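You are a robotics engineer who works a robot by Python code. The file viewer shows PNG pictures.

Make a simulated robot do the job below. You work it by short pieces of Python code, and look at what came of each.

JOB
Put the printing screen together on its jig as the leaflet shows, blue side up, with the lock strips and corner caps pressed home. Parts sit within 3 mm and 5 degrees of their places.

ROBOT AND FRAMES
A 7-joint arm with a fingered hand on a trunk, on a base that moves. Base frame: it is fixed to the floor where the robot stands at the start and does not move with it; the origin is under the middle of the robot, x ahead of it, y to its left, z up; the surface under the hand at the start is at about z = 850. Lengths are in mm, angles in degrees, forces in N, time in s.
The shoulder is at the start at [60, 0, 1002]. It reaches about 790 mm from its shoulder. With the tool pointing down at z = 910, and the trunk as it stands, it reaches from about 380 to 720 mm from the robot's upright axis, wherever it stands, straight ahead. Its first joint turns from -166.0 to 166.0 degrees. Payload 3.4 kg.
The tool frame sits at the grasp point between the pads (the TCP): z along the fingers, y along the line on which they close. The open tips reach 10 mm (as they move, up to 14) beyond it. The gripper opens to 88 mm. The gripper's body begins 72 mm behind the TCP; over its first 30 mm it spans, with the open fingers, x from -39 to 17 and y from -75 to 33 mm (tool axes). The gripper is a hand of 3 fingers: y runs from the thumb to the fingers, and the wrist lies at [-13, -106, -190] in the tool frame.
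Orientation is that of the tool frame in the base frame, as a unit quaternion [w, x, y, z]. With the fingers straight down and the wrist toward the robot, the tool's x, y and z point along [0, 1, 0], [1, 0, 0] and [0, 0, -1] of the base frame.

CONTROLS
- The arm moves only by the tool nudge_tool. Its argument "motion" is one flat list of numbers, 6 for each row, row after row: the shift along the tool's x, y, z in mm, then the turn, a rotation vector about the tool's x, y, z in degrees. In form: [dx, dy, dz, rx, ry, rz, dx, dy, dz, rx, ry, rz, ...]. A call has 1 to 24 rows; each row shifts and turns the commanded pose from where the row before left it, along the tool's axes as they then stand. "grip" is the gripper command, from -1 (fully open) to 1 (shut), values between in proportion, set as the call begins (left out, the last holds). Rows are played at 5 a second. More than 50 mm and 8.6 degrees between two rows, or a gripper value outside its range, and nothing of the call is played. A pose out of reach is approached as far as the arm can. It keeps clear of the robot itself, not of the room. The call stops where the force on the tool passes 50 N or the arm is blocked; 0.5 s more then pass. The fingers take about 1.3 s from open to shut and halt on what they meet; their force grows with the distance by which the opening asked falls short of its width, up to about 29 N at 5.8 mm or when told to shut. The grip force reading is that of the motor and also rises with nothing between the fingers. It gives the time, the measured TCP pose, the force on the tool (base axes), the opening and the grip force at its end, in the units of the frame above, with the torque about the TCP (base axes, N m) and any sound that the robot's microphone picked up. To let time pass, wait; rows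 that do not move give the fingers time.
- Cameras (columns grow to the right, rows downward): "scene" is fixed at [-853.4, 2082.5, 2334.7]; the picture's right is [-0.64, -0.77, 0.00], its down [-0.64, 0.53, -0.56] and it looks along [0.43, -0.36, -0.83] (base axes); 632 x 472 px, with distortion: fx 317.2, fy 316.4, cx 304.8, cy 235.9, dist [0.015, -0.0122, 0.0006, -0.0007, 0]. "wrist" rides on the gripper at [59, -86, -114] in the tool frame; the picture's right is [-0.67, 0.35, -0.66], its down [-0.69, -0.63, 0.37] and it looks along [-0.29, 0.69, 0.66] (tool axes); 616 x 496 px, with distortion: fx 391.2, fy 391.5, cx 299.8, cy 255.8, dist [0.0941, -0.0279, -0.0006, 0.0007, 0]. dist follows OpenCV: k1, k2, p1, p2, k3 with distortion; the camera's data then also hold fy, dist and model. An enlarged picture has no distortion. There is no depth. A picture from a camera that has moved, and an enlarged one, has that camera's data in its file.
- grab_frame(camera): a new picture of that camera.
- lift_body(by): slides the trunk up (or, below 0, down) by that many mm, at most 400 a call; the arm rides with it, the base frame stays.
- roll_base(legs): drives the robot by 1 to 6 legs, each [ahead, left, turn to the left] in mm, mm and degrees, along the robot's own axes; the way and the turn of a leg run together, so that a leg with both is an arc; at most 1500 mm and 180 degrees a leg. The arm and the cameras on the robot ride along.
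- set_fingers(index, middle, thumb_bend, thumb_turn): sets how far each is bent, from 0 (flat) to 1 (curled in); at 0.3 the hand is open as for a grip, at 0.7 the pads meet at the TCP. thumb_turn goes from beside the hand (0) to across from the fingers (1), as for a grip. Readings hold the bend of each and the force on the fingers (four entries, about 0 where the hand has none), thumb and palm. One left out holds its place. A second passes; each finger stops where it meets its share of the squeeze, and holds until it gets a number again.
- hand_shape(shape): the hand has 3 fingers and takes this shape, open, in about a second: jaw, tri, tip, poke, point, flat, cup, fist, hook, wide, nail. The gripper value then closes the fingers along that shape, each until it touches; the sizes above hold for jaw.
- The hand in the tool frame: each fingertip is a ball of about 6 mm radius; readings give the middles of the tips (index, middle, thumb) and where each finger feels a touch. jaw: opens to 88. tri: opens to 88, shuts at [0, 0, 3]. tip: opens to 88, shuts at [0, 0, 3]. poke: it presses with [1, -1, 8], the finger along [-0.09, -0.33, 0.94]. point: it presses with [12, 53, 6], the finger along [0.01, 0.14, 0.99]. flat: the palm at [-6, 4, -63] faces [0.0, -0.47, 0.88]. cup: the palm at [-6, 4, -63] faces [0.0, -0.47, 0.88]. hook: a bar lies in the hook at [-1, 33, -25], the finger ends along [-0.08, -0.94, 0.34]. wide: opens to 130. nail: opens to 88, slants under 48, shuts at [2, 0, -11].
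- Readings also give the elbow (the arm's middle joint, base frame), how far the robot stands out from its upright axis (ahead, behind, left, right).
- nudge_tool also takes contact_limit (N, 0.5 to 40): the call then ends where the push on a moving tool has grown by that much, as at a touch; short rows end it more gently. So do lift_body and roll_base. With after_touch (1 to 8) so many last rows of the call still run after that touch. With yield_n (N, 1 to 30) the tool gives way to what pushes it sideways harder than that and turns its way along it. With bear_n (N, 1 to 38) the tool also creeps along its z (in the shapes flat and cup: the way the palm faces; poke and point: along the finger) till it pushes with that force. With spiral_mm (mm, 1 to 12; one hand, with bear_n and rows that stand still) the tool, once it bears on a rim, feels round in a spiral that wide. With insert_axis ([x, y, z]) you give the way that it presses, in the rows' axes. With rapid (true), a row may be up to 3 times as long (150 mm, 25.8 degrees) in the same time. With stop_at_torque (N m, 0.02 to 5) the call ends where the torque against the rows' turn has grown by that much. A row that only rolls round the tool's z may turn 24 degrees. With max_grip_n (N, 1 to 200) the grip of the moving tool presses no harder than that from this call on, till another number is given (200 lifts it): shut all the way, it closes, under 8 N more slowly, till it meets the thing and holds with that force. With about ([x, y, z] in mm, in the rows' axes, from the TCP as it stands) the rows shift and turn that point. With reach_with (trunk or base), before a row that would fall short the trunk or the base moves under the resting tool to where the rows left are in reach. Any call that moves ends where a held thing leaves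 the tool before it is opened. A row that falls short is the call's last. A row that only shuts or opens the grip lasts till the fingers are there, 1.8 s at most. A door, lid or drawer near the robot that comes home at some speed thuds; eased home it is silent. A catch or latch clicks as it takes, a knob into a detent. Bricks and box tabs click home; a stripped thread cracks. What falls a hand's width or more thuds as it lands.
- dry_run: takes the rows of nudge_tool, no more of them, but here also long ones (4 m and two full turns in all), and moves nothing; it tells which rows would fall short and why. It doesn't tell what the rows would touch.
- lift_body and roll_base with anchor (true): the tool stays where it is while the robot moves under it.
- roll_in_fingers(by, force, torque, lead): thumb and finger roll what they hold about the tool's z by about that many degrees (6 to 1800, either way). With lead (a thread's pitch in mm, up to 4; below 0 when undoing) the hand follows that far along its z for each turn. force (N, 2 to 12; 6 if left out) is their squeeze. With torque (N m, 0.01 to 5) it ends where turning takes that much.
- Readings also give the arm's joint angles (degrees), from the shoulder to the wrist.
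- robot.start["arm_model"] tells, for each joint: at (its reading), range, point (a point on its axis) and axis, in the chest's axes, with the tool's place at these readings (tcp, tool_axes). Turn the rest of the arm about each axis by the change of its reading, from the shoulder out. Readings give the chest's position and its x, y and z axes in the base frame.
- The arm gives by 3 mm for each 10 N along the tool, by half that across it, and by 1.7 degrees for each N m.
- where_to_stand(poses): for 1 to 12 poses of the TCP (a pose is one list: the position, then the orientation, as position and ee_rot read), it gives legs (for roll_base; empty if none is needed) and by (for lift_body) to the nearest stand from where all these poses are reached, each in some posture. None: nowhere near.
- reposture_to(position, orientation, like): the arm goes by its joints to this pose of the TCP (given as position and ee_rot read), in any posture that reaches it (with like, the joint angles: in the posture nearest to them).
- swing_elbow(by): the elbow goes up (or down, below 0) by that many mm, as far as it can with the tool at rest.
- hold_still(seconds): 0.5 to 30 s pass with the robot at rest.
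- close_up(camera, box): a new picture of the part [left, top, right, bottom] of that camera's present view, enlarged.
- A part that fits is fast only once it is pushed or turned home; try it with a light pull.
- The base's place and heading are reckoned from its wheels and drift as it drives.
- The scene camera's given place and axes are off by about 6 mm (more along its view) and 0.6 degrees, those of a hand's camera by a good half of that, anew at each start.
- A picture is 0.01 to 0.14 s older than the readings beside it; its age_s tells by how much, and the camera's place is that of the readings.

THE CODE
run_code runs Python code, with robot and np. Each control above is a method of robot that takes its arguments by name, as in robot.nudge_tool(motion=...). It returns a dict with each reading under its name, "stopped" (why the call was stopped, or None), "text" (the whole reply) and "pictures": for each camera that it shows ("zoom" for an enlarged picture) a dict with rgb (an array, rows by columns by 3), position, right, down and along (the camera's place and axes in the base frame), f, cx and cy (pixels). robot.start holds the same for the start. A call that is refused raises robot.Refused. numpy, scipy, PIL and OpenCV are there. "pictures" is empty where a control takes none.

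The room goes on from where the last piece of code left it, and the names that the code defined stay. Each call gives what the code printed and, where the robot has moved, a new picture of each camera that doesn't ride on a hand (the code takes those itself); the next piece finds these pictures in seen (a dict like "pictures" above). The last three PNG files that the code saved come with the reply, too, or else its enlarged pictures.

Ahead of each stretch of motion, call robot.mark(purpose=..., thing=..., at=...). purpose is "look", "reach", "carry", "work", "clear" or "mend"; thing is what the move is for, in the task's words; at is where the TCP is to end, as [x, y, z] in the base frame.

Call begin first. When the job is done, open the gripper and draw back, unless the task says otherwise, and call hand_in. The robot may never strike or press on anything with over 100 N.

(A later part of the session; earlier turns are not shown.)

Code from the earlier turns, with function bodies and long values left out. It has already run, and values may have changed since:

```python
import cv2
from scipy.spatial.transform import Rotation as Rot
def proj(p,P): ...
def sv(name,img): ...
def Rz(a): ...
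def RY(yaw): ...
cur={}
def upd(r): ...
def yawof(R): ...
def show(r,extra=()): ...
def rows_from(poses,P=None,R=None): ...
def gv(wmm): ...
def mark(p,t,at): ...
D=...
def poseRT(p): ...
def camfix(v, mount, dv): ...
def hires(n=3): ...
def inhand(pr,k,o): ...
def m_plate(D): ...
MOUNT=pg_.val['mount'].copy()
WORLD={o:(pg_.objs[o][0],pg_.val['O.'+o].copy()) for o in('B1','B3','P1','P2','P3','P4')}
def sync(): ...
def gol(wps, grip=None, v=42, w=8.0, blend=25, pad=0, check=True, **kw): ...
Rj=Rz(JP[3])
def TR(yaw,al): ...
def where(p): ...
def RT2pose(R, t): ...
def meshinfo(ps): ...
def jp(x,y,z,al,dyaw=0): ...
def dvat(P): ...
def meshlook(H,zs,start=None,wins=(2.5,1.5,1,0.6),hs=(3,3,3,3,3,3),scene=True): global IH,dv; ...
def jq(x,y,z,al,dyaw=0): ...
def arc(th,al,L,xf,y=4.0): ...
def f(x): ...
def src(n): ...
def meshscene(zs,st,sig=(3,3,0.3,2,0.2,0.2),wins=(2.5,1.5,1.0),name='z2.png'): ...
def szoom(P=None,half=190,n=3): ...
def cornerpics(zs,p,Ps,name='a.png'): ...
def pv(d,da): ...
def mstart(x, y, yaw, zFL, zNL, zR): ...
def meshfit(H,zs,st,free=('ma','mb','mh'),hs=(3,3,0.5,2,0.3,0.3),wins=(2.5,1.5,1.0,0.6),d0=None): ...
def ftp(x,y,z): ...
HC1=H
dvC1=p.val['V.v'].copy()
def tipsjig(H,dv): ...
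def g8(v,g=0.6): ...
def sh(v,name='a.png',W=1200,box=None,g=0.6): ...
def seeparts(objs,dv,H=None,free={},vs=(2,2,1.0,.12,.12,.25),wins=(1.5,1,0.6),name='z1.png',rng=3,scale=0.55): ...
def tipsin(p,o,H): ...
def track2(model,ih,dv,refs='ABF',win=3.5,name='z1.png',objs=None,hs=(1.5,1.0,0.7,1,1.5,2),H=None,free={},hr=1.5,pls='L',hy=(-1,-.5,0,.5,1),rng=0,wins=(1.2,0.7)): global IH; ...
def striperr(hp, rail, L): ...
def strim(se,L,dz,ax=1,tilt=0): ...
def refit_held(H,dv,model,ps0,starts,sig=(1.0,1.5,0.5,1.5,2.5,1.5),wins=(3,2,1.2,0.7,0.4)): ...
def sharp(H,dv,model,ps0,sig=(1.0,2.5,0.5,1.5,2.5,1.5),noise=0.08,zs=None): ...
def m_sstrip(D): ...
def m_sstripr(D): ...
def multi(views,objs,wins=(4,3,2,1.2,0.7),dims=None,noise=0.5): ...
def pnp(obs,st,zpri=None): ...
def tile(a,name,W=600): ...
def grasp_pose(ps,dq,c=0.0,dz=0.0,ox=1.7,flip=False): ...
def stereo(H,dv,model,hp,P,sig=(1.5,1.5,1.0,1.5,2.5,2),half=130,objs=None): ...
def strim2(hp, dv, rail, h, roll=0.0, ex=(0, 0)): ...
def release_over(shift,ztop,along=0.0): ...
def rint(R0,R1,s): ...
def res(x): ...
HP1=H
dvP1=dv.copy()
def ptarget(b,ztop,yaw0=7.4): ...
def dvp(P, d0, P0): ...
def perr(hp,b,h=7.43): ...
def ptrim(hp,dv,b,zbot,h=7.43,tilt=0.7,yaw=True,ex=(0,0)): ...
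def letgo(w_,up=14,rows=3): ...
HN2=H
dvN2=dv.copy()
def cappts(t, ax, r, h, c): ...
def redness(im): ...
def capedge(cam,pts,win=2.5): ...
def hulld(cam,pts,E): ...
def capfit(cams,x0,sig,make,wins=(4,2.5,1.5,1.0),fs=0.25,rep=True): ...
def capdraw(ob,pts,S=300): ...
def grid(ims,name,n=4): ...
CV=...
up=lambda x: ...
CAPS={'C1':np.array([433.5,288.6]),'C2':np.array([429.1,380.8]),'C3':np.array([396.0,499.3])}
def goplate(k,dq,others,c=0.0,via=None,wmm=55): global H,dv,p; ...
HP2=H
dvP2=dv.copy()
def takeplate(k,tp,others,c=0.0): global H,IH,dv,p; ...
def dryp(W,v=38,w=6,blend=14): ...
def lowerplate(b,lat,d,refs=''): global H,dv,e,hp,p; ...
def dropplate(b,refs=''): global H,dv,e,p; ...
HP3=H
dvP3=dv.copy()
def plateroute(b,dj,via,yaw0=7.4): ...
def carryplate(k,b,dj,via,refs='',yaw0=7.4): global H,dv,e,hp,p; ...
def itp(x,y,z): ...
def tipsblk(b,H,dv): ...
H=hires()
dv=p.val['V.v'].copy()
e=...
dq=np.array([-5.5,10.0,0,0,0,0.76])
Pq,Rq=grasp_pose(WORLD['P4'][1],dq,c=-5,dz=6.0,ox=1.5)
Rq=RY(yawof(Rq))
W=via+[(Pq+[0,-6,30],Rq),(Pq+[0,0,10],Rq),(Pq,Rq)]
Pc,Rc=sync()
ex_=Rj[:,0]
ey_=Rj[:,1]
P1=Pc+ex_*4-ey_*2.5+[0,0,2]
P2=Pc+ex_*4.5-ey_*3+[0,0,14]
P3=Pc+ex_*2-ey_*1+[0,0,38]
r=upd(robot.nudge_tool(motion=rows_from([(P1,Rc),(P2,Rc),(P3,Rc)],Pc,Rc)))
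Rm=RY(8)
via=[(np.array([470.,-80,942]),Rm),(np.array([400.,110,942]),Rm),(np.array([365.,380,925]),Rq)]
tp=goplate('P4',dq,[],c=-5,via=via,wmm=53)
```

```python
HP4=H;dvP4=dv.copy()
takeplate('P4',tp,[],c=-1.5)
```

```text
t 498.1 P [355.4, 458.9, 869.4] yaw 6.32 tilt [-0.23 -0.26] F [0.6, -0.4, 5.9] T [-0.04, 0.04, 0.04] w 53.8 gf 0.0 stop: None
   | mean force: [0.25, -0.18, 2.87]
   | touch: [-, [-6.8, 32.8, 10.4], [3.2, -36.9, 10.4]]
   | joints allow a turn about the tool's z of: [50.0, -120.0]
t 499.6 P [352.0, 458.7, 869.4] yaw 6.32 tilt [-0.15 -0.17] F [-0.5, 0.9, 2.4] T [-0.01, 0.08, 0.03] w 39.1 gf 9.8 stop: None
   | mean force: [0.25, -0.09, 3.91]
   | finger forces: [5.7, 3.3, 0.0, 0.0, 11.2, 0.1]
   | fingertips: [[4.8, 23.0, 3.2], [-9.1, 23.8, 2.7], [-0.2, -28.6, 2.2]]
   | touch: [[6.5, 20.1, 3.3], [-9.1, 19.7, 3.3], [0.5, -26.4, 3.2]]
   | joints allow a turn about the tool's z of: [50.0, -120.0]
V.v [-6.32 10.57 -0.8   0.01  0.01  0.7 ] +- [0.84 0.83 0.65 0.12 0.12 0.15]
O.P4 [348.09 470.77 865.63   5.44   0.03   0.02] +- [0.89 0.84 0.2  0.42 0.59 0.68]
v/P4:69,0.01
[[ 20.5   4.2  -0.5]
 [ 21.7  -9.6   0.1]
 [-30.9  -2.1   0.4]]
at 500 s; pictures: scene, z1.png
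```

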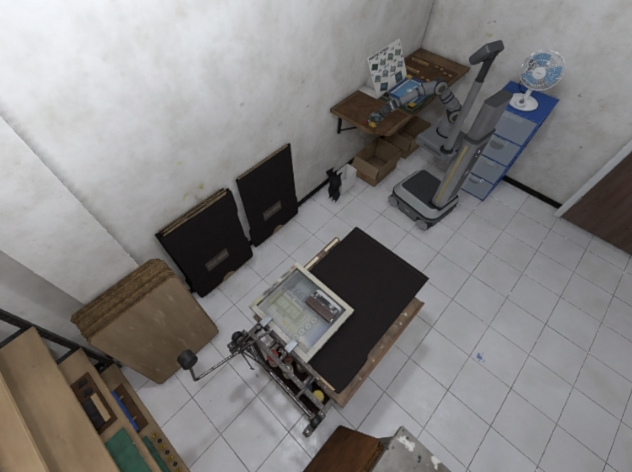

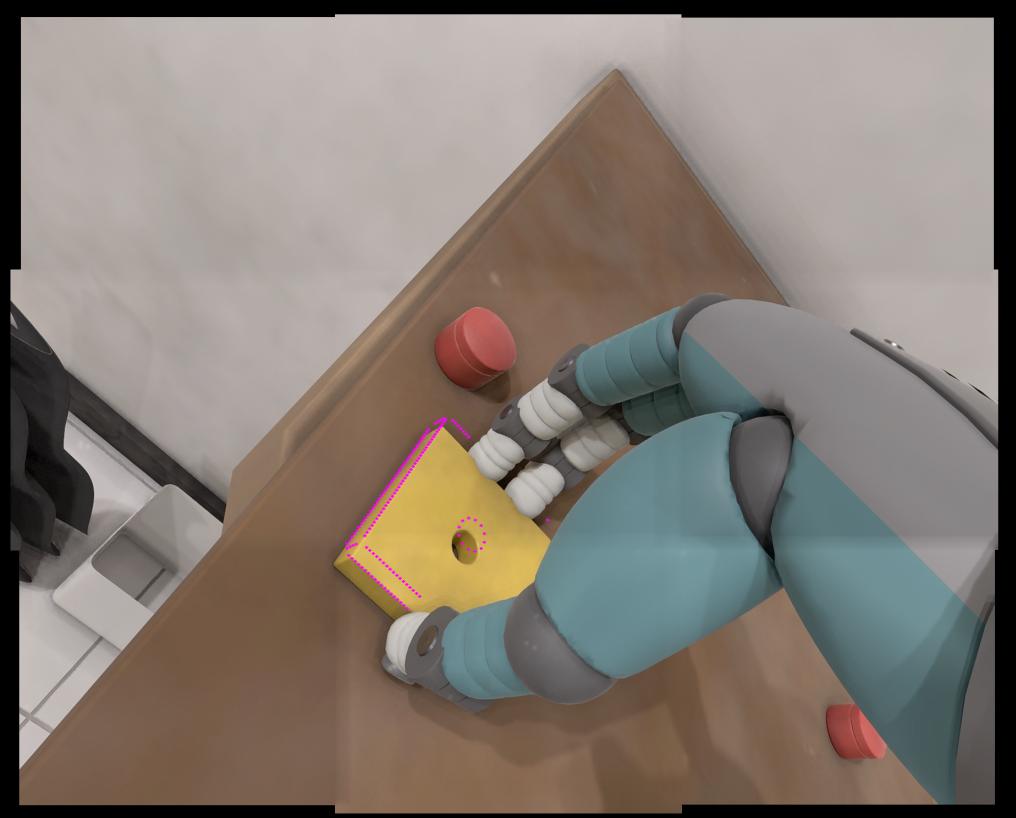

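```python
ps=WORLD['P4'][1].copy();ps[:3]+=Rz(6)@np.array([-4.8,0,0]);ps[3]=5.6;WORLD['P4']=(m_plate,ps)
p,H=seeparts(['P4'],dv,H=H,free={'P4':(1.5,1.5,0.2,2,0.7,0.7)},vs=(.1,.1,0.1,.05,.05,.05),rng=0,wins=(2.5,1.5,1,0.6));print(tipsin(p,'P4',H))
IH=inhand(p,'v','P4');HP4b=H;dvP4b=p.val['V.v'].copy()
dj=np.array([-1.8,12.3,0.2,0,0,0.62])
for via in ([(420,330,928)],):
    W=plateroute('FL',dj,via);print([w[0].round(1) for w in W],yawof(W[-1][1]),dryp(W))
```

```text
V.v [-6.33 10.57 -0.8   0.01  0.01  0.7 ] +- [0.1  0.1  0.1  0.05 0.05 0.05]
O.P4 [343.95 470.36 865.63   5.41   0.1    0.11] +- [0.22 0.13 0.19 0.31 0.5  0.41]
v/P4:101,0.02
[[ 24.7   4.3  -0.4]
 [ 25.9  -9.6   0.1]
 [-26.8  -2.1   0.4]]
[array([352. , 458.7, 883.4]), array([363.7, 436.6, 917.4]), array([420., 330., 928.]), array([510.8, 135.9, 936. ]), array([518.4, 119.6, 923. ])] 8.537389482779844 ('every row is in reach', 13)
at 500 s; pictures: scene, z1.png
```

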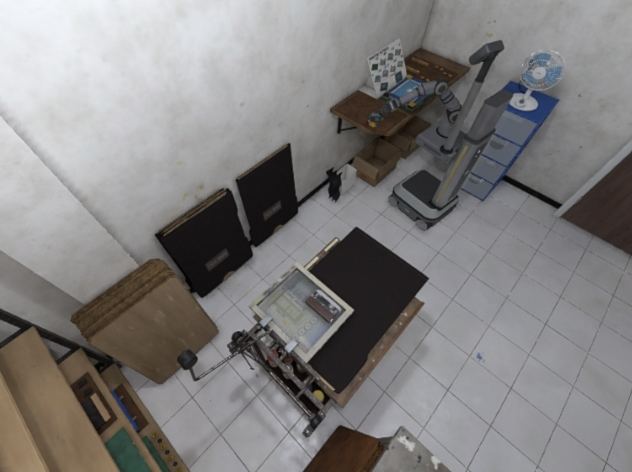

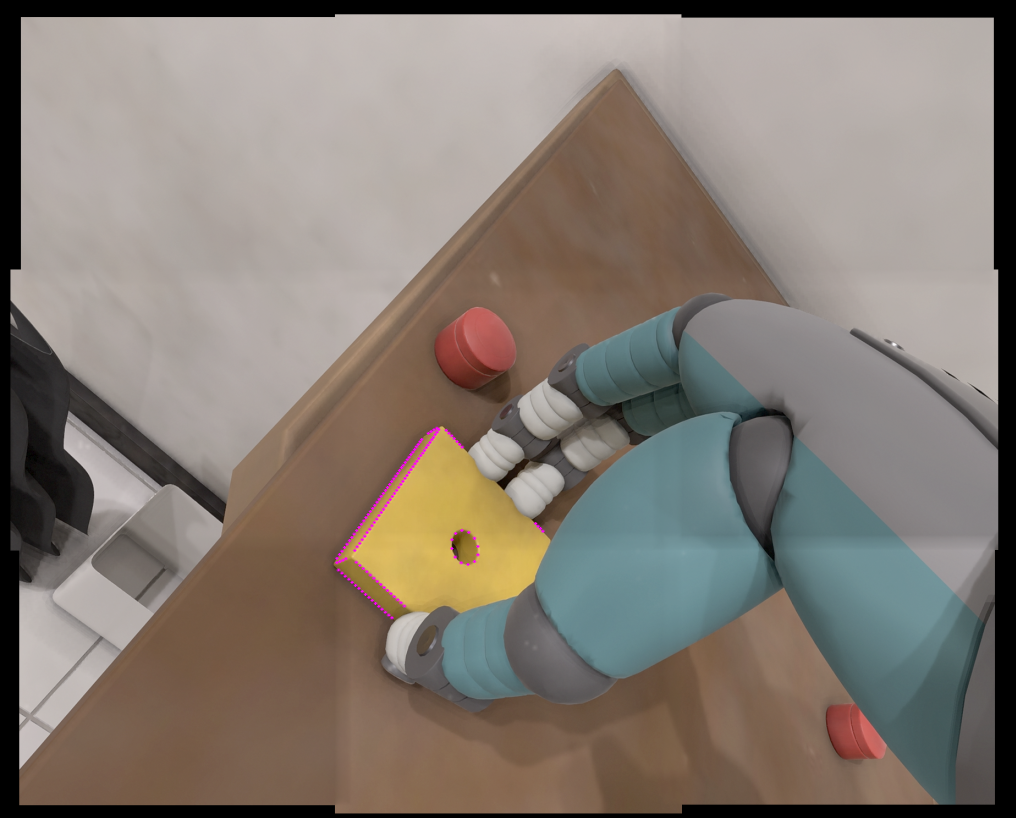

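```python
carryplate('P4','FL',dj,[(420,330,928)],refs='ABF')
```

```text
t 502.8 P [519.7, 119.7, 924.7] yaw 8.60 tilt [-0.15 -0.17] F [-0.5, -0.7, 0.4] T [0.02, -0.01, -0.02] w 38.4 gf 10.2 stop: None
   | touch: [[5.2, 20.0, 3.0], [-9.2, 18.8, 2.5], [0.7, -25.2, 2.6]]
   | joints allow a turn about the tool's z of: [100.0, -80.0]
   aim [518.38 119.59 922.99] rows 13 joints [8.2, 24.0, 19.9, 88.6, -12.0, 31.8, 5.2]
[[4.8, 23.0, 3.2], [-10.1, 23.5, 3.2], [-0.2, -28.6, 2.2]] [5.4, 3.8, 0.0, 0.1, 9.0, 0.1]
A-v/L:56,0.03 F-v/L:10,0.03
V.v [-2.58 12.13  0.56  0.04  0.02  0.64] +- [0.11 0.06 0.15 0.05 0.08 0.05]
O.held [515.11 132.37 922.52   7.4    1.34   0.3 ] +- [0.37 0.16 0.5  0.4  0.88 0.59]
v/J:72,0.16 v/FL:107,0.11 v/RL:35,0.20 v/M:18,0.23 v/QF:24,0.27 v/QL:18,0.16 v/held:99,0.10
bottom centre off pin (jig) [ 0.4 -0.3] bottom z 915.1 yaw -0.20 tilt [1.3 0.3]
[[ 24.8   4.7  -0.3]
 [ 25.8 -10.1   0.1]
 [-26.6  -1.9   0.6]]
at 503 s; pictures: scene, z1.png
```

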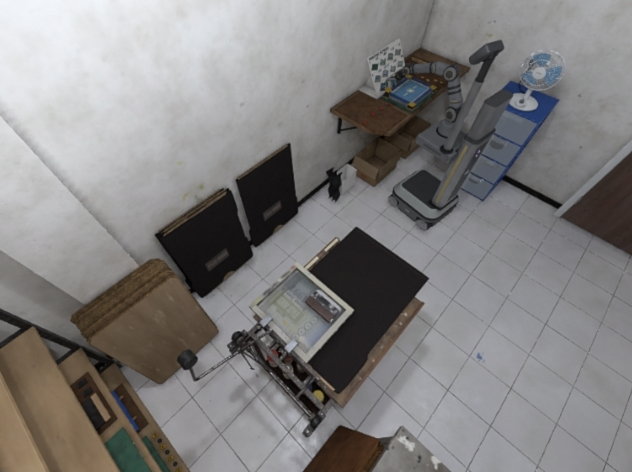

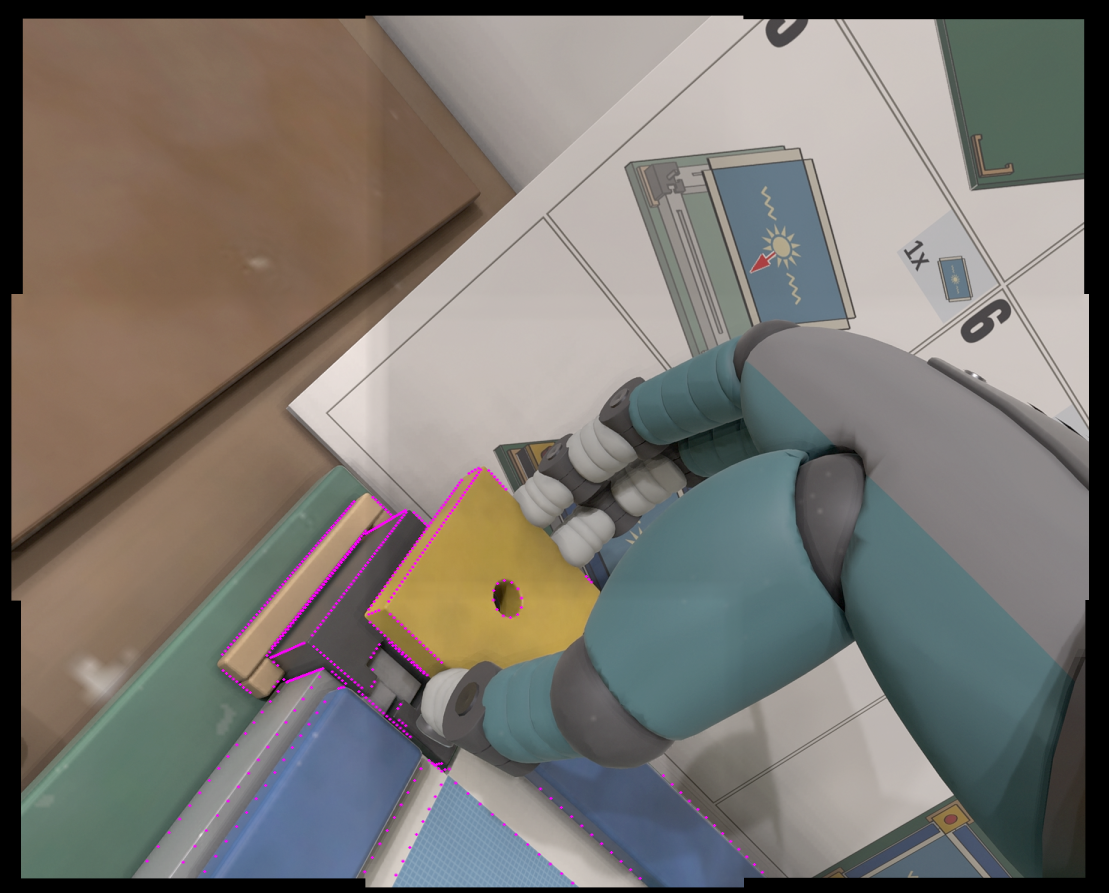

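```python
HFL1=H;dvFL1=dv.copy()
lowerplate('FL',(-0.4,0.3),915.1-901.8,refs='ABF')
```

```text
t 505.1 P [518.3, 119.2, 912.4] yaw 8.44 tilt [-0.24 -0.1 ] F [-1.0, 0.4, 2.6] T [0.01, 0.03, 0.0] w 37.7 gf 10.3 stop: stopped in row 8: the force on the tool changed by as much as was asked; the commanded pose now lies on the row's line, as far along as the tool got
   | touch: [[5.4, 20.2, 3.0], [-9.3, 19.3, 2.9], [-0.8, -25.3, 2.3]]
   | joints allow a turn about the tool's z of: [100.0, -80.0]
   | stopped in row 8: the force on the tool changed by as much as was asked; the commanded pose now lies on the row's line, as far along as the tool got
[5.3, 3.6, 0.1, 0.0, 10.6, 0.0]
A-v/L:55,0.02 F-v/L:11,0.01
V.v [-2.03 11.81 -0.32 -0.02  0.05  0.65] +- [0.12 0.07 0.17 0.07 0.08 0.06]
O.held [514.02 131.82 909.13   7.68   0.62   0.6 ] +- [0.42 0.16 0.59 0.34 0.7  0.58]
v/J:77,0.04 v/FL:88,0.16 v/RL:31,0.39 v/M:18,0.20 v/QF:21,0.33 v/QL:11,0.09 v/held:96,0.02
bottom centre off pin (jig) [-0.8  -0.79] bottom z 901.7 yaw 0.08 tilt [0.6 0.6]
at 505 s; pictures: scene, z1.png
```

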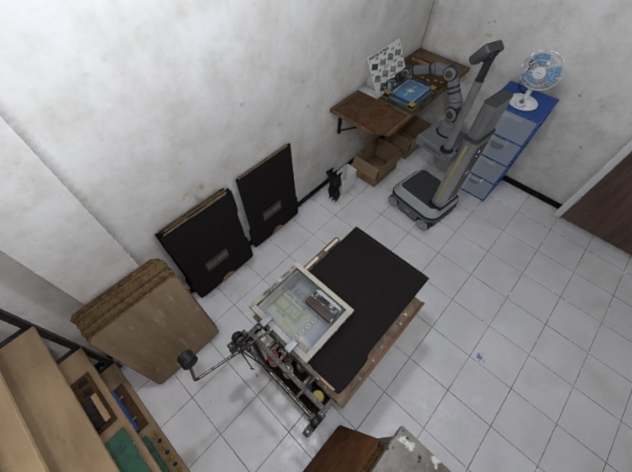

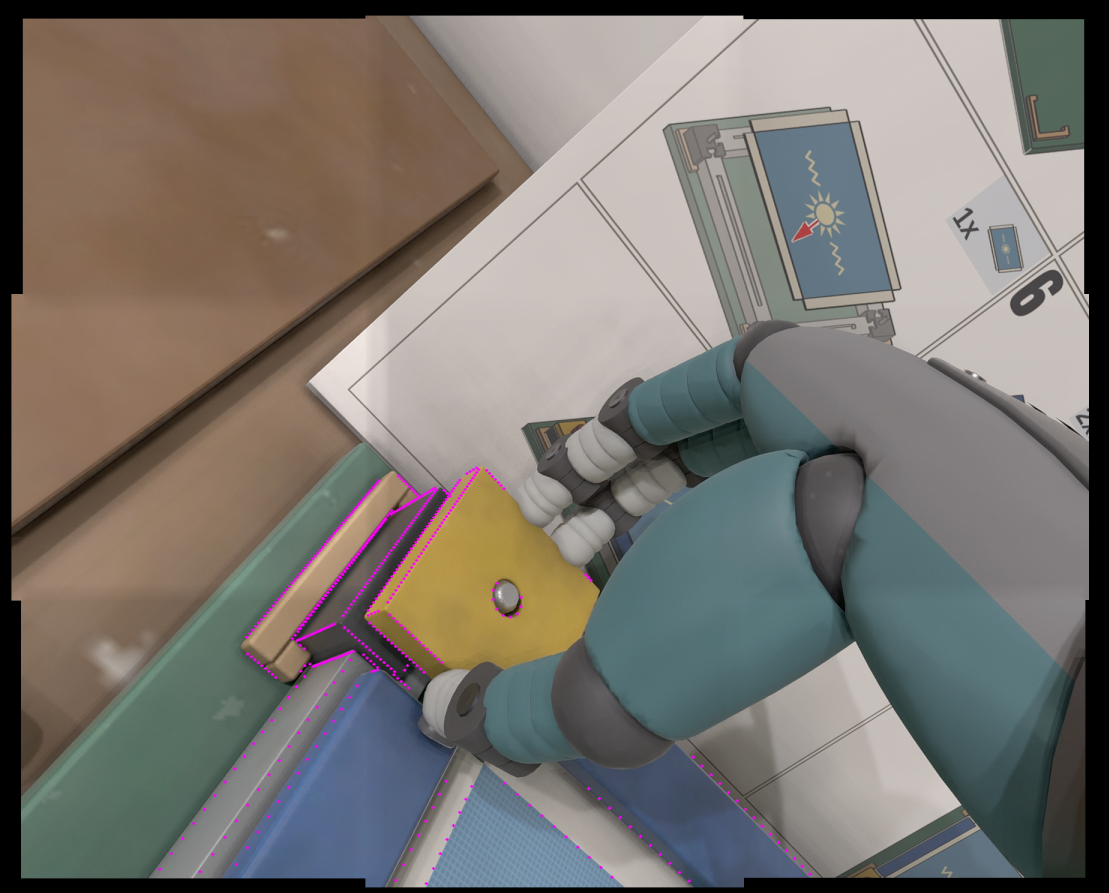

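```python
dropplate('FL',refs='ABF');HFL2=H;dvFL2=dv.copy()
```

```text
t 507.4 P [518.5, 120.2, 925.9] yaw 8.44 tilt [-0.31 -0.19] F [0.3, 0.6, -1.1] T [-0.01, 0.04, 0.03] w 56.5 gf 0.0 stop: None
   | joints allow a turn about the tool's z of: [100.0, -80.0]
A-v/L:59,0.02 B-v/L:2,0.04 F-v/L:15,0.02
V.v [-1.67 12.04  0.12  0.09  0.04  0.71] +- [0.1  0.06 0.14 0.04 0.07 0.04]
O.PFL [514.4  132.74 899.93  11.78  -0.12  -0.01] +- [0.33 0.14 0.53 0.26 0.46 0.49]
v/J:76,0.12 v/FL:63,0.13 v/RL:35,0.24 v/M:14,0.17 v/QF:21,0.34 v/QL:14,0.20 v/PFL:132,0.02
bottom centre off pin (jig) [-0.24 -0.04] bottom z 892.5 yaw 4.18 tilt [-0.1 -0. ]
at 507 s; pictures: scene, z1.png
```

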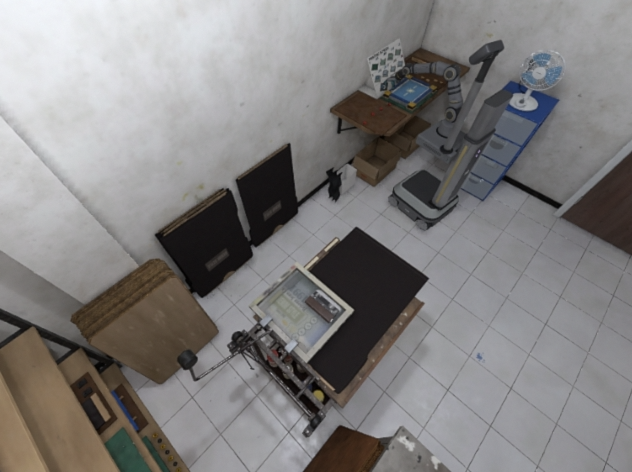

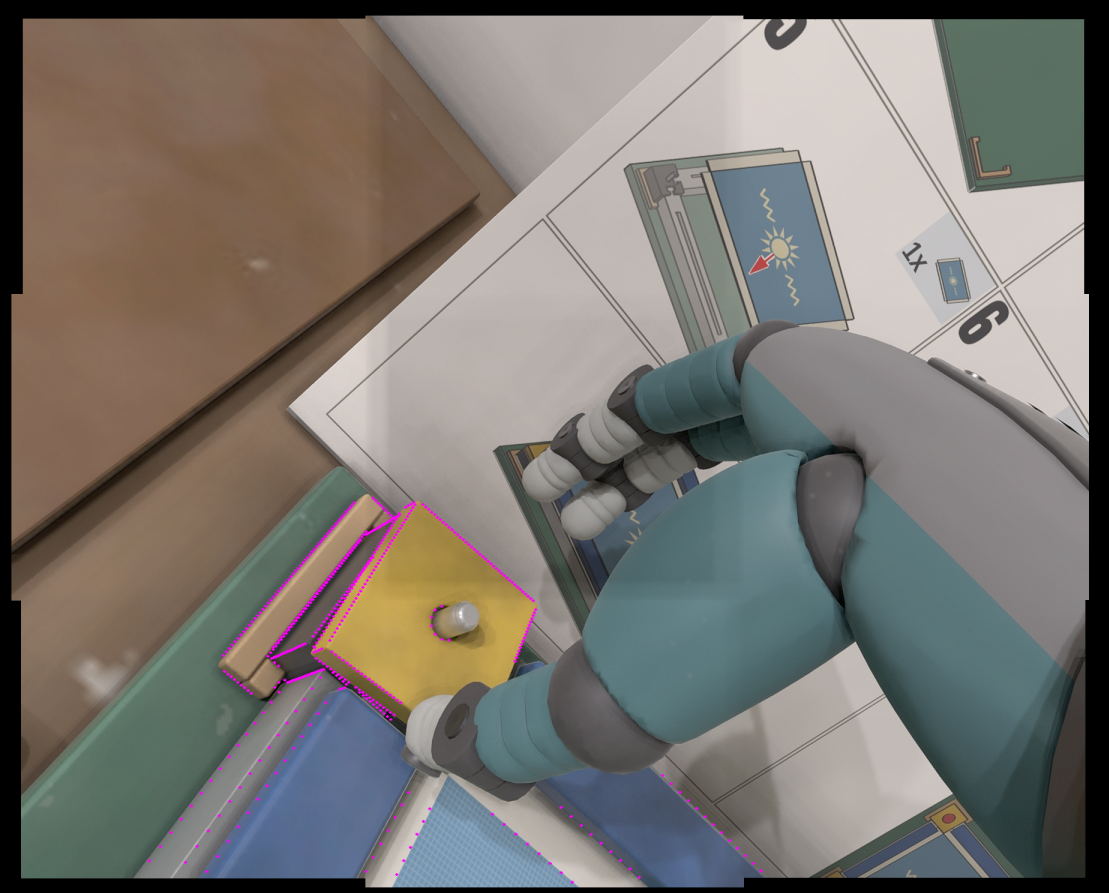

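```python
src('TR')
print({k:D[k] for k in ('ps','pt','hr')},cur['r']['fingertips'],cur['r']['bend'])
Rb,tb=poseRT(WORLD['FL'][1]);Rb=Rz(7.6);tb=np.r_[WORLD['FL'][1][:2],0]
tips=np.array(cur['r']['fingertips'])
Rt=TR(7.6,101);
Pt=tb+Rb@[30.0,-15,898.3]-Rz(dv[5])@Rt@tips[1]-dv[:3]
print(Pt,((tips@(Rz(dv[5])@Rt).T+Pt+dv[:3]-tb)@Rb).round(1))
Pc,Rc=sync();print(((tips@(Rz(dv[5])@cur['R']).T+cur['P']+dv[:3]-tb)@Rb).round(1))
W=[(Pt+Rb@[2,0,12],TR(7.6,99)),(Pt,Rt)]
print(dryp(W,v=12,w=4,blend=5))
sv('a.png',g8(H)[::2,::2])
```

```text
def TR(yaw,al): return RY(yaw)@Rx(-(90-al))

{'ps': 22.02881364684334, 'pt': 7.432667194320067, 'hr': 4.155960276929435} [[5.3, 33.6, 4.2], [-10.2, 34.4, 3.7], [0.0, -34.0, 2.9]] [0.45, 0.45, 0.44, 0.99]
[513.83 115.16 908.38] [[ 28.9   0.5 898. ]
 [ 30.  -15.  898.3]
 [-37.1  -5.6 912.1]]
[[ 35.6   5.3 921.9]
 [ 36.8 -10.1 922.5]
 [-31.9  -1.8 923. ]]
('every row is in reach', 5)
at 507 s; pictures: scene, a.png
```

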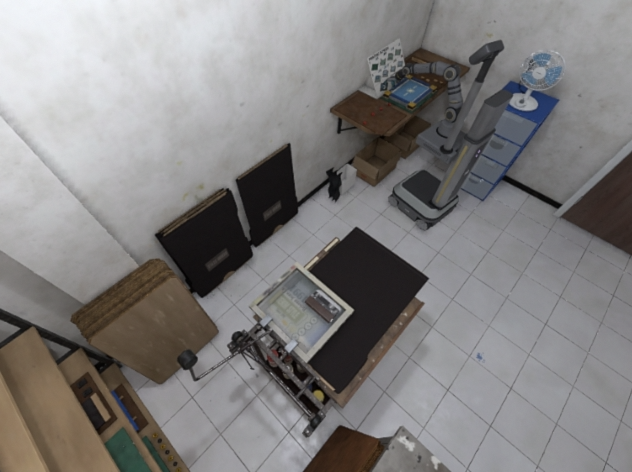

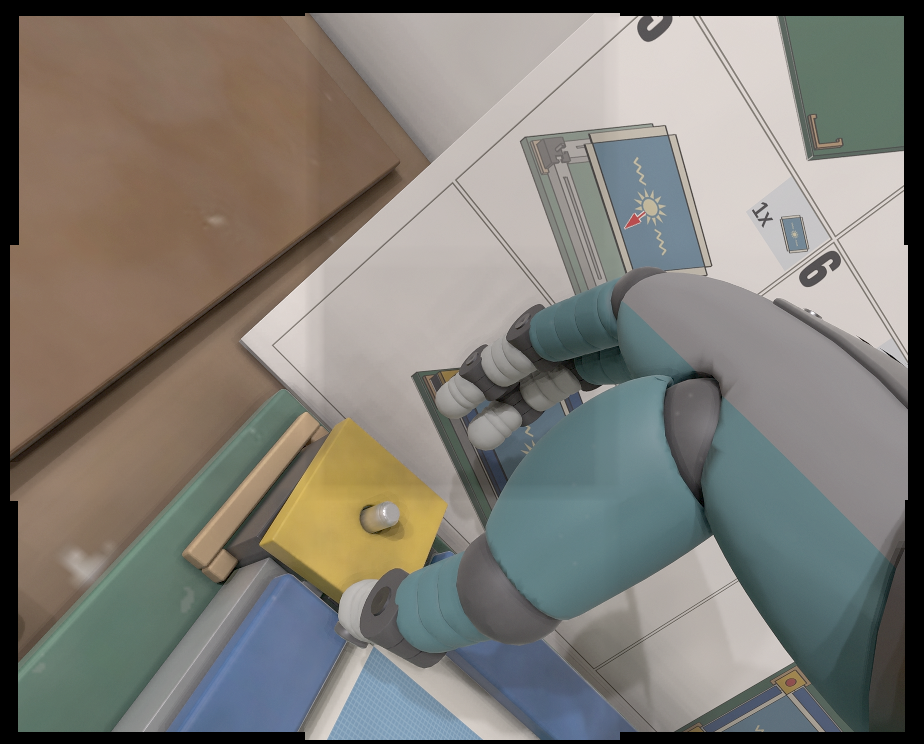

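```python
Rt=TR(4.5,101)
Pt=tb+Rb@[33.0,-16,898.3]-Rz(dv[5])@Rt@tips[1]-dv[:3]
print(Pt,((tips@(Rz(dv[5])@Rt).T+Pt+dv[:3]-tb)@Rb).round(1))
mark('mend','yellow plate',Pt)
W=[(Pt+Rb@[2,0,12],TR(5,99)),(Pt,Rt)]
r=gol(W,v=10,w=4,blend=5,contact_limit=4);print(r['finger forces'])
def seeFL(k='PFL',refs='ABF',b='FL'):
    global H,p,dv,e
    H=hires()
    p,_=track2(None,None,dv,H=H,refs=refs,rng=0,free={k:(0.7,0.7,0.3,3,0.3,0.3)},wins=(2.0,1.5,1,0.7))
    dv=p.val['V.v'].copy();e,dy=perr(p.val['O.'+k],b)
    WORLD[k]=(m_plate,np.r_[p.val['O.'+k][:2],899.85,p.val['O.'+k][3],0,0])
    tp=np.array(cur['r']['fingertips']);Rv=Rot.from_rotvec(dv[3:],degrees=True).as_matrix()
    print(((tp@(Rv@H['tR']).T+H['tP']+dv[:3]-np.r_[WORLD[b][1][:2],0])@Rb).round(1))
seeFL()
```

```text
[517.27 116.41 908.38] [[ 32.8  -0.5 898. ]
 [ 33.  -16.  898.3]
 [-33.5  -3.  912.1]]
t 509.2 P [518.0, 115.9, 908.9] yaw 4.49 tilt [-0.67 10.77] F [0.1, 0.4, 0.2] T [0.0, 0.03, 0.01] w 56.5 gf 0.0 stop: None
   | joints allow a turn about the tool's z of: [80.0, -70.0]
   aim [517.27 116.41 908.38] rows 5 joints [4.1, 32.0, 17.1, 76.5, -13.6, 46.9, 9.4]
[0.0, 0.1, 0.0, 0.1, 0.0, 0.0]
A-v/L:63,0.03 F-v/L:18,0.01
V.v [-1.36 12.53 -0.48  0.07  0.    0.75] +- [0.09 0.06 0.14 0.07 0.09 0.06]
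O.PFL [514.51 132.64 899.87  11.86  -0.05   0.02] +- [0.15 0.1  0.24 0.25 0.26 0.26]
v/J:75,0.14 v/FL:68,0.08 v/RF:1,0.13 v/RL:49,0.15 v/M:15,0.35 v/QF:37,0.18 v/QL:17,0.15 v/PFL:139,0.02
bottom centre off pin (jig) [-0.14 -0.14] bottom z 892.4 yaw 4.26 tilt [-0.1  0. ]
[[ 33.9  -0.5 897.8]
 [ 34.1 -16.  898.1]
 [-32.4  -3.  911.7]]
at 509 s; pictures: scene, z1.png
```

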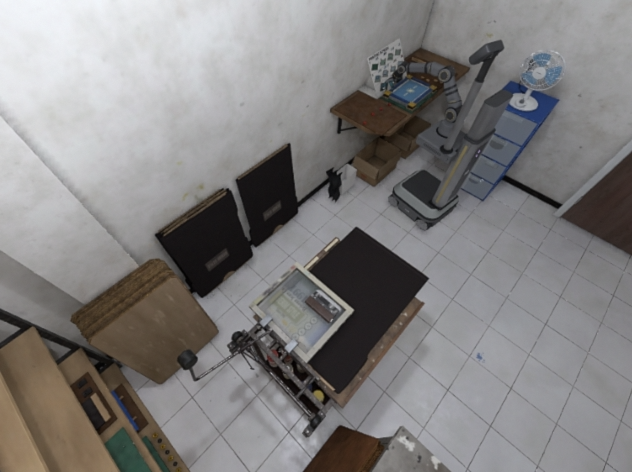

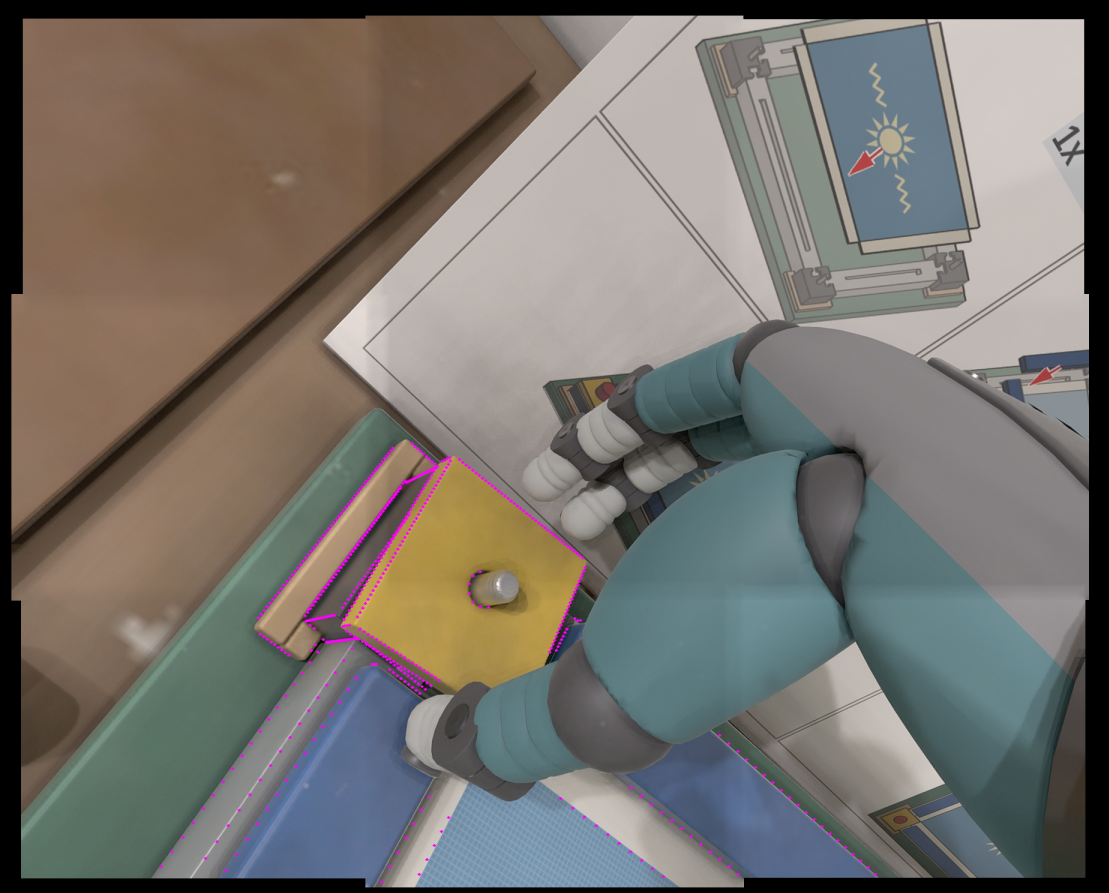

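```python
r=upd(robot.nudge_tool(motion=[0.0]*6,grip=gv(41.8),max_grip_n=4));show(r,('finger forces','fingertips'));seeFL()
```

```text
t 510.5 P [517.8, 116.0, 909.0] yaw 4.49 tilt [-0.67 10.77] F [0.8, -0.2, -0.3] T [-0.04, 0.01, -0.02] w 42.3 gf 0.0 stop: None
   | mean force: [-0.12, -0.11, -0.3]
   | finger forces: [0.0, 0.1, 0.0, 0.1, 0.0, 0.1]
   | fingertips: [[4.6, 26.0, 2.9], [-10.2, 27.0, 3.3], [-0.6, -27.9, 2.5]]
   | joints allow a turn about the tool's z of: [80.0, -70.0]
A-v/L:62,0.03 F-v/L:18,0.01
V.v [-1.33 12.48 -0.6   0.09 -0.04  0.82] +- [0.09 0.06 0.14 0.06 0.09 0.05]
O.PFL [513.94 132.87 899.82   8.02  -0.06  -0.01] +- [0.15 0.1  0.25 0.29 0.27 0.28]
v/J:74,0.20 v/FL:72,0.08 v/RF:1,0.09 v/RL:53,0.15 v/M:2,0.41 v/QF:34,0.11 v/QL:21,0.14 v/PFL:117,0.02
bottom centre off pin (jig) [-0.67  0.16] bottom z 892.4 yaw 0.42 tilt [-0.1 -0. ]
[[ 26.5  -0.8 900.5]
 [ 26.8 -15.6 899.9]
 [-26.6  -3.8 910.9]]
at 511 s; pictures: scene, z1.png
```

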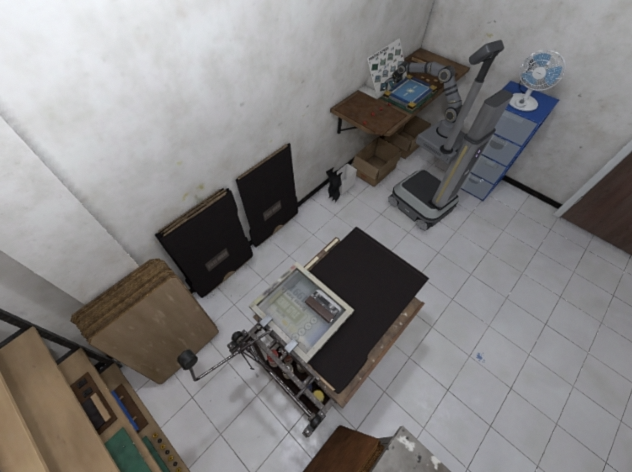

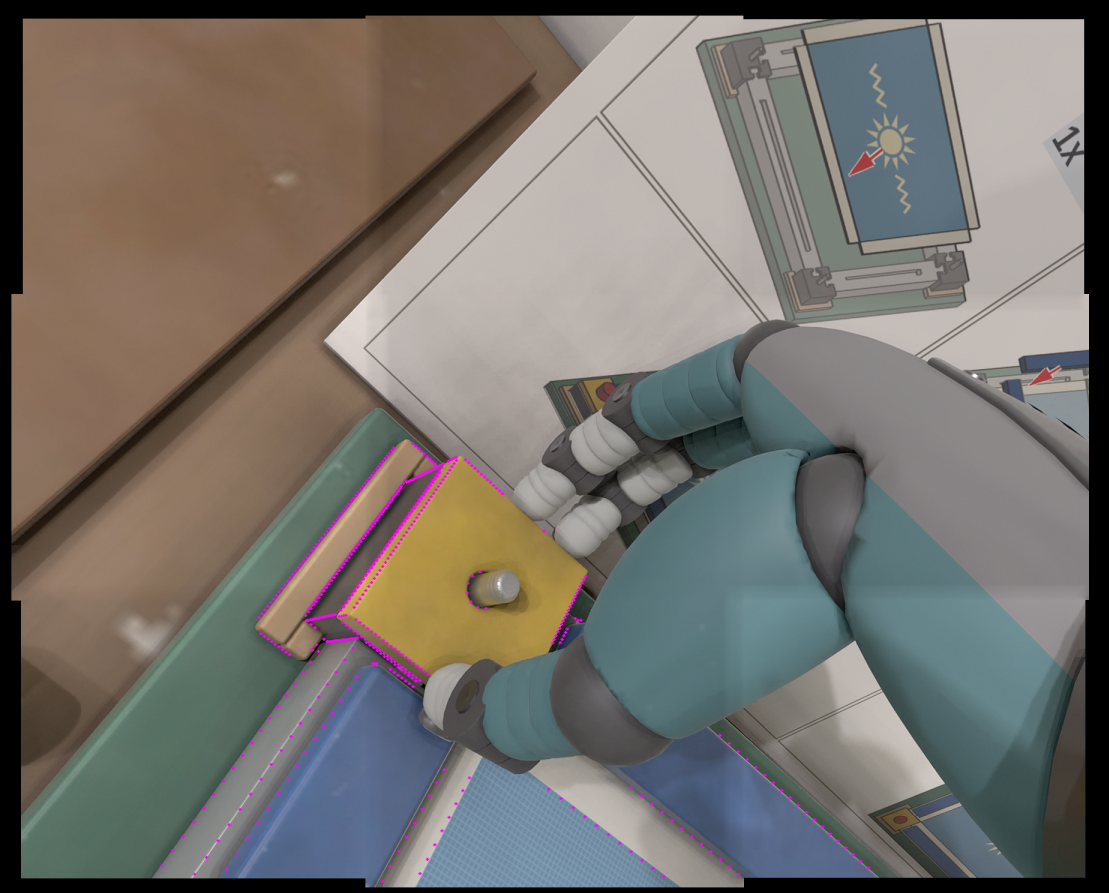

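```python
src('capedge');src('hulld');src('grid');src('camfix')
print(type(CV), list(CV.keys()) if isinstance(CV,dict) else len(CV))
VW={'C1':(HC1,dvC1),'P1':(HP1,dvP1),'P2':(HP2,dvP2),'N2':(HN2,dvN2),'P3':(HP3,dvP3),'P4':(HP4,dvP4),'P4b':(HP4b,dvP4b),'FL1':(HFL1,dvFL1)}
CAM={k:camfix(h,MOUNT,np.array(d,float)) for k,(h,d) in VW.items()}
def crop(c,P,half=25,S=400,g=0.6):
    uv=proj(c,np.array([P],float))[0];d=np.dot(np.array(P)-c['position'],c['along'])/c['f'];h=half/d
    if d<0:return np.zeros((S,S,3),np.uint8)
    M=np.array([[S/(2*h),0,S/2-uv[0]*S/(2*h)],[0,S/(2*h),S/2-uv[1]*S/(2*h)]])
    return cv2.warpAffine(g8(c,g),M,(S,S),flags=cv2.INTER_CUBIC)
ims=[crop(c,(428,203,860),30,330) for c in CAM.values()]
sv('a.png',np.vstack([np.hstack(ims[:4]),np.hstack(ims[4:])]))
for k,c in CAM.items():print(k,c['position'].round(0))
```

```text
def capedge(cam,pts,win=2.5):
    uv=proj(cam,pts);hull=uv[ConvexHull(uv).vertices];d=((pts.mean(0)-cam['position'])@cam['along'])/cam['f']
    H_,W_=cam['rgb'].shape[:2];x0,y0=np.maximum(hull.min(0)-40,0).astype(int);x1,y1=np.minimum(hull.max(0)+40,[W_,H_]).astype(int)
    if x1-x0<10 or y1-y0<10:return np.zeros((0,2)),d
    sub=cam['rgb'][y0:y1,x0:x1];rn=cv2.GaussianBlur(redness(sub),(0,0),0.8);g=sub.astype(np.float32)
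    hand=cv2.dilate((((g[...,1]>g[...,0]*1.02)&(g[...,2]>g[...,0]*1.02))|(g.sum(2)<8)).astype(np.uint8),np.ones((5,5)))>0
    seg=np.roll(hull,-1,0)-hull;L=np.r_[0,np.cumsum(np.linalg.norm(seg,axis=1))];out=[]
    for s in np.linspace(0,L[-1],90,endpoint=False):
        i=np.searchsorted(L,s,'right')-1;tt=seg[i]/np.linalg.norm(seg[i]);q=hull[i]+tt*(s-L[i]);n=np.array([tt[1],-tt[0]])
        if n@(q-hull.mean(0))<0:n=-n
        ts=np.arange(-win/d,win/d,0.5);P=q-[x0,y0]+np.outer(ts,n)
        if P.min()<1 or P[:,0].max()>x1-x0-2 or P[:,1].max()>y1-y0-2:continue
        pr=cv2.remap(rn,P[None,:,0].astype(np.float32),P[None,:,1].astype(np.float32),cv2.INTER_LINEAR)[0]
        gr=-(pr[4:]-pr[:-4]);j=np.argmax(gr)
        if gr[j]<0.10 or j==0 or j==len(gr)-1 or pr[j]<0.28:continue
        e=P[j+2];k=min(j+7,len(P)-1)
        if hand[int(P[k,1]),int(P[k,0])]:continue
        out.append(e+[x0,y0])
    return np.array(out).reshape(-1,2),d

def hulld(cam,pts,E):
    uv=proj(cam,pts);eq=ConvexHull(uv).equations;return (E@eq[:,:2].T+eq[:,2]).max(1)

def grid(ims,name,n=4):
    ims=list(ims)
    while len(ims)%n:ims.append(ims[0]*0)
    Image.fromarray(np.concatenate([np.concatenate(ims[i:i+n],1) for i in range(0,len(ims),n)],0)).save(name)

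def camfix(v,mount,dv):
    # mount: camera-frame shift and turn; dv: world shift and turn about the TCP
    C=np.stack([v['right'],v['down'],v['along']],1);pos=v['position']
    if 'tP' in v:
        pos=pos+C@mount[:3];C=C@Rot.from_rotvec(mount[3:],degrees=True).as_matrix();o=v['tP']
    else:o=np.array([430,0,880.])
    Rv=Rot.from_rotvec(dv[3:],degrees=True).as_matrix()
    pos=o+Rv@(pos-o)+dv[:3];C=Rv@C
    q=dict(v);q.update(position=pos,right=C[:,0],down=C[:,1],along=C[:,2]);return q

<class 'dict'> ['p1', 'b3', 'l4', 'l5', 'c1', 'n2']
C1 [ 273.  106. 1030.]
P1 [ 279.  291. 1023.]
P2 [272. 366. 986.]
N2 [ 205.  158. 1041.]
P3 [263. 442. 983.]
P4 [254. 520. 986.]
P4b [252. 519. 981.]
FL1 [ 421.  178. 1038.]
at 511 s; pictures: a.png
```

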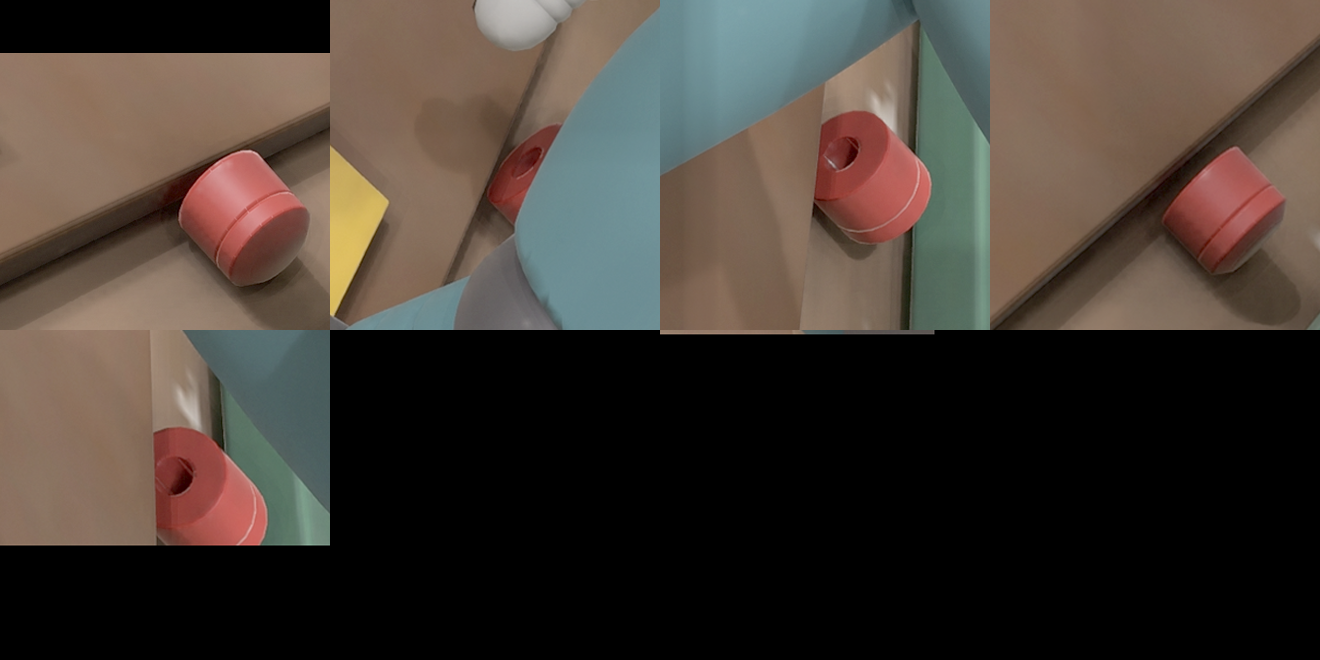

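```python
from scipy.optimize import least_squares
# triangulate the rough centre from the crops
def back(c,P,xy,half=30,S=330):
    uv=proj(c,np.array([P],float))[0];d=np.dot(np.array(P)-c['position'],c['along'])/c['f'];h=half/d
    return uv+(np.array(xy)-S/2)*2*h/S
P0=(428,203,860)
obs=[(CAM['C1'],back(CAM['C1'],P0,(244,218))),(CAM['N2'],back(CAM['N2'],P0,(1224-990,210))),(CAM['P2'],back(CAM['P2'],P0,(871-660,177)))]
X=least_squares(lambda X:np.concatenate([proj(c,X[None])[0]-uv for c,uv in obs]),np.array(P0,float));print(X.x,X.fun)
def mkl(x):
    a=np.radians(x[3]);ax=-np.array([np.cos(a),np.sin(a),0]);return cappts(x[:3]-ax*x[5]/2,ax,x[4],x[5],x[6])
best=None
for a0 in (105,120,135):
    x,ob=capfit([CAM[k] for k in ('C1','N2','P2')],np.r_[X.x,a0,10,15,1],(3,3,3,20,1,2,0.5),mkl)
    ims=capdraw(ob,mkl(x))
    if a0==120:xl=x;iml=ims
def mku(x):return cappts(np.r_[x[:2],x[2]],[0,0,1],x[3],x[4],x[5])
x3,ob=capfit([CAM[k] for k in ('P4','P4b','P3')],np.r_[CAPS['C3'],858.2,10,14,1],(3,3,0.2,1,2,0.5),mku)
im3=capdraw(ob,mku(x3))
grid(iml+im3,'a.png',3)
```

```text
[435.76 189.94 859.95] [ 1.23 -1.08  0.58 -0.7  -1.82  1.82]
[435.95 190.64 859.55  94.87   9.82  13.43   0.77] [(57, 0.13), (85, 0.16), (45, 0.19)]
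[435.94 190.64 859.56  94.84   9.82  13.43   0.78] [(57, 0.13), (84, 0.14), (44, 0.17)]
[435.95 190.63 859.54  94.81   9.82  13.44   0.71] [(59, 0.16), (85, 0.13), (46, 0.19)]
[396.14 501.9  857.92   9.88  13.67   0.98] [(87, 0.06), (51, 0.4), (83, 0.05)]
at 511 s; pictures: a.png
```

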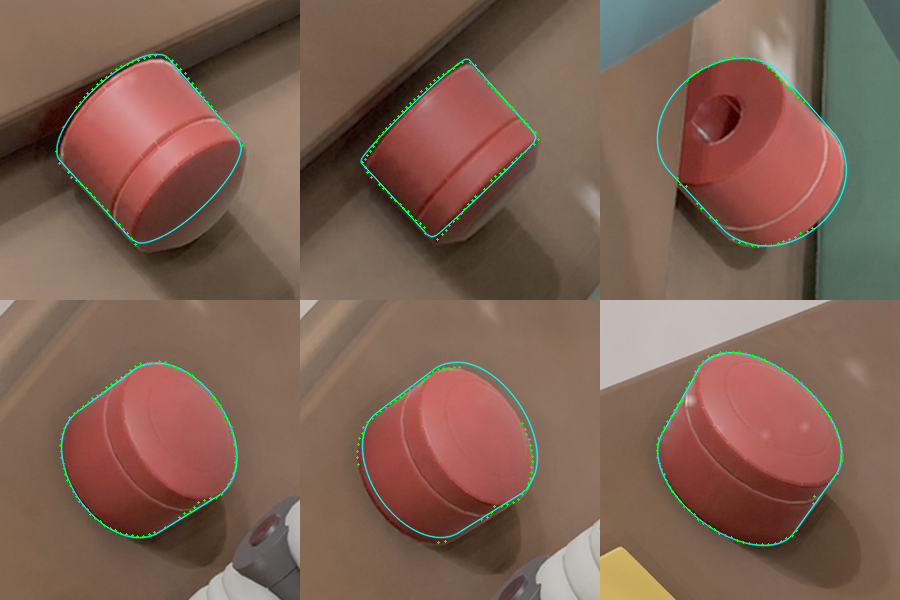

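```python
def cap2(t,ax,r=9.85,h=13.2,rt=6.5,ht=15.2):
    ax=np.array(ax,float)/np.linalg.norm(ax);u=np.cross(ax,[0.3,0.9,0.1] if abs(ax[2])>0.7 else [0,0,1]);u/=np.linalg.norm(u);v=np.cross(ax,u)
    a=np.linspace(0,2*np.pi,72,endpoint=False);C=np.outer(np.cos(a),u)+np.outer(np.sin(a),v)
    rings=[(r-0.25,0),(r,0.25),(r,h-0.5),(r-0.4,h),(rt,ht)]
    return np.concatenate([np.array(t)+C*rr+ax*z for rr,z in rings])
def mkl(x):
    a=np.radians(x[3]);ax=-np.array([np.cos(a),np.sin(a),0]);return cap2(x[:3]-ax*6.7,ax,x[4],x[5],x[6],x[7])
x,ob=capfit([CAM[k] for k in ('C1','N2','P2')],np.r_[xl[:4],9.8,13.2,6.5,15.2],(3,3,3,20,.5,.01,.01,.01),mkl,wins=(1,0.7))
iml=capdraw(ob,mkl(x),430);xl2=x
def mku(x):return cap2(np.r_[x[:2],x[2]],[0,0,1],*x[3:])
x3,ob=capfit([CAM[k] for k in ('P4','P3')],np.r_[396.1,501.9,858.2,9.85,13.2,6.5,15.2],(3,3,0.2,1,1,0.01,0.01),mku,wins=(1.5,1,0.7))
im3=capdraw(ob,mku(x3),430)
x1,ob=capfit([CAM[k] for k in ('P1','P2')],np.r_[CAPS['C1'],858.2,9.85,13.2,6.5,15.2],(3,3,0.2,.1,.1,0.01,0.01),mku)
im1=capdraw(ob,mku(x1),430)
x2,ob=capfit([CAM[k] for k in ('P2','P3','P4')],np.r_[CAPS['C2'],858.2,9.85,13.2,6.5,15.2],(3,3,0.2,.1,.1,0.01,0.01),mku)
grid(iml+im3+im1[:1],'a.png',3)
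```

```text
[436.   190.61 859.54  94.03   9.85  13.2    6.5   15.2 ] [(55, 0.11), (67, 0.12), (37, 0.13)]
[396.29 501.95 857.77   9.9   13.51   6.5   15.2 ] [(86, 0.07), (84, 0.02)]
[428.33 288.8  862.93   9.62  13.19   6.5   15.2 ] [(85, 0.05), (17, 0.33)]
[428.58 381.   858.11   9.88  13.4    6.5   15.2 ] [(83, 0.05), (9, 0.13)]
at 511 s; pictures: a.png
```

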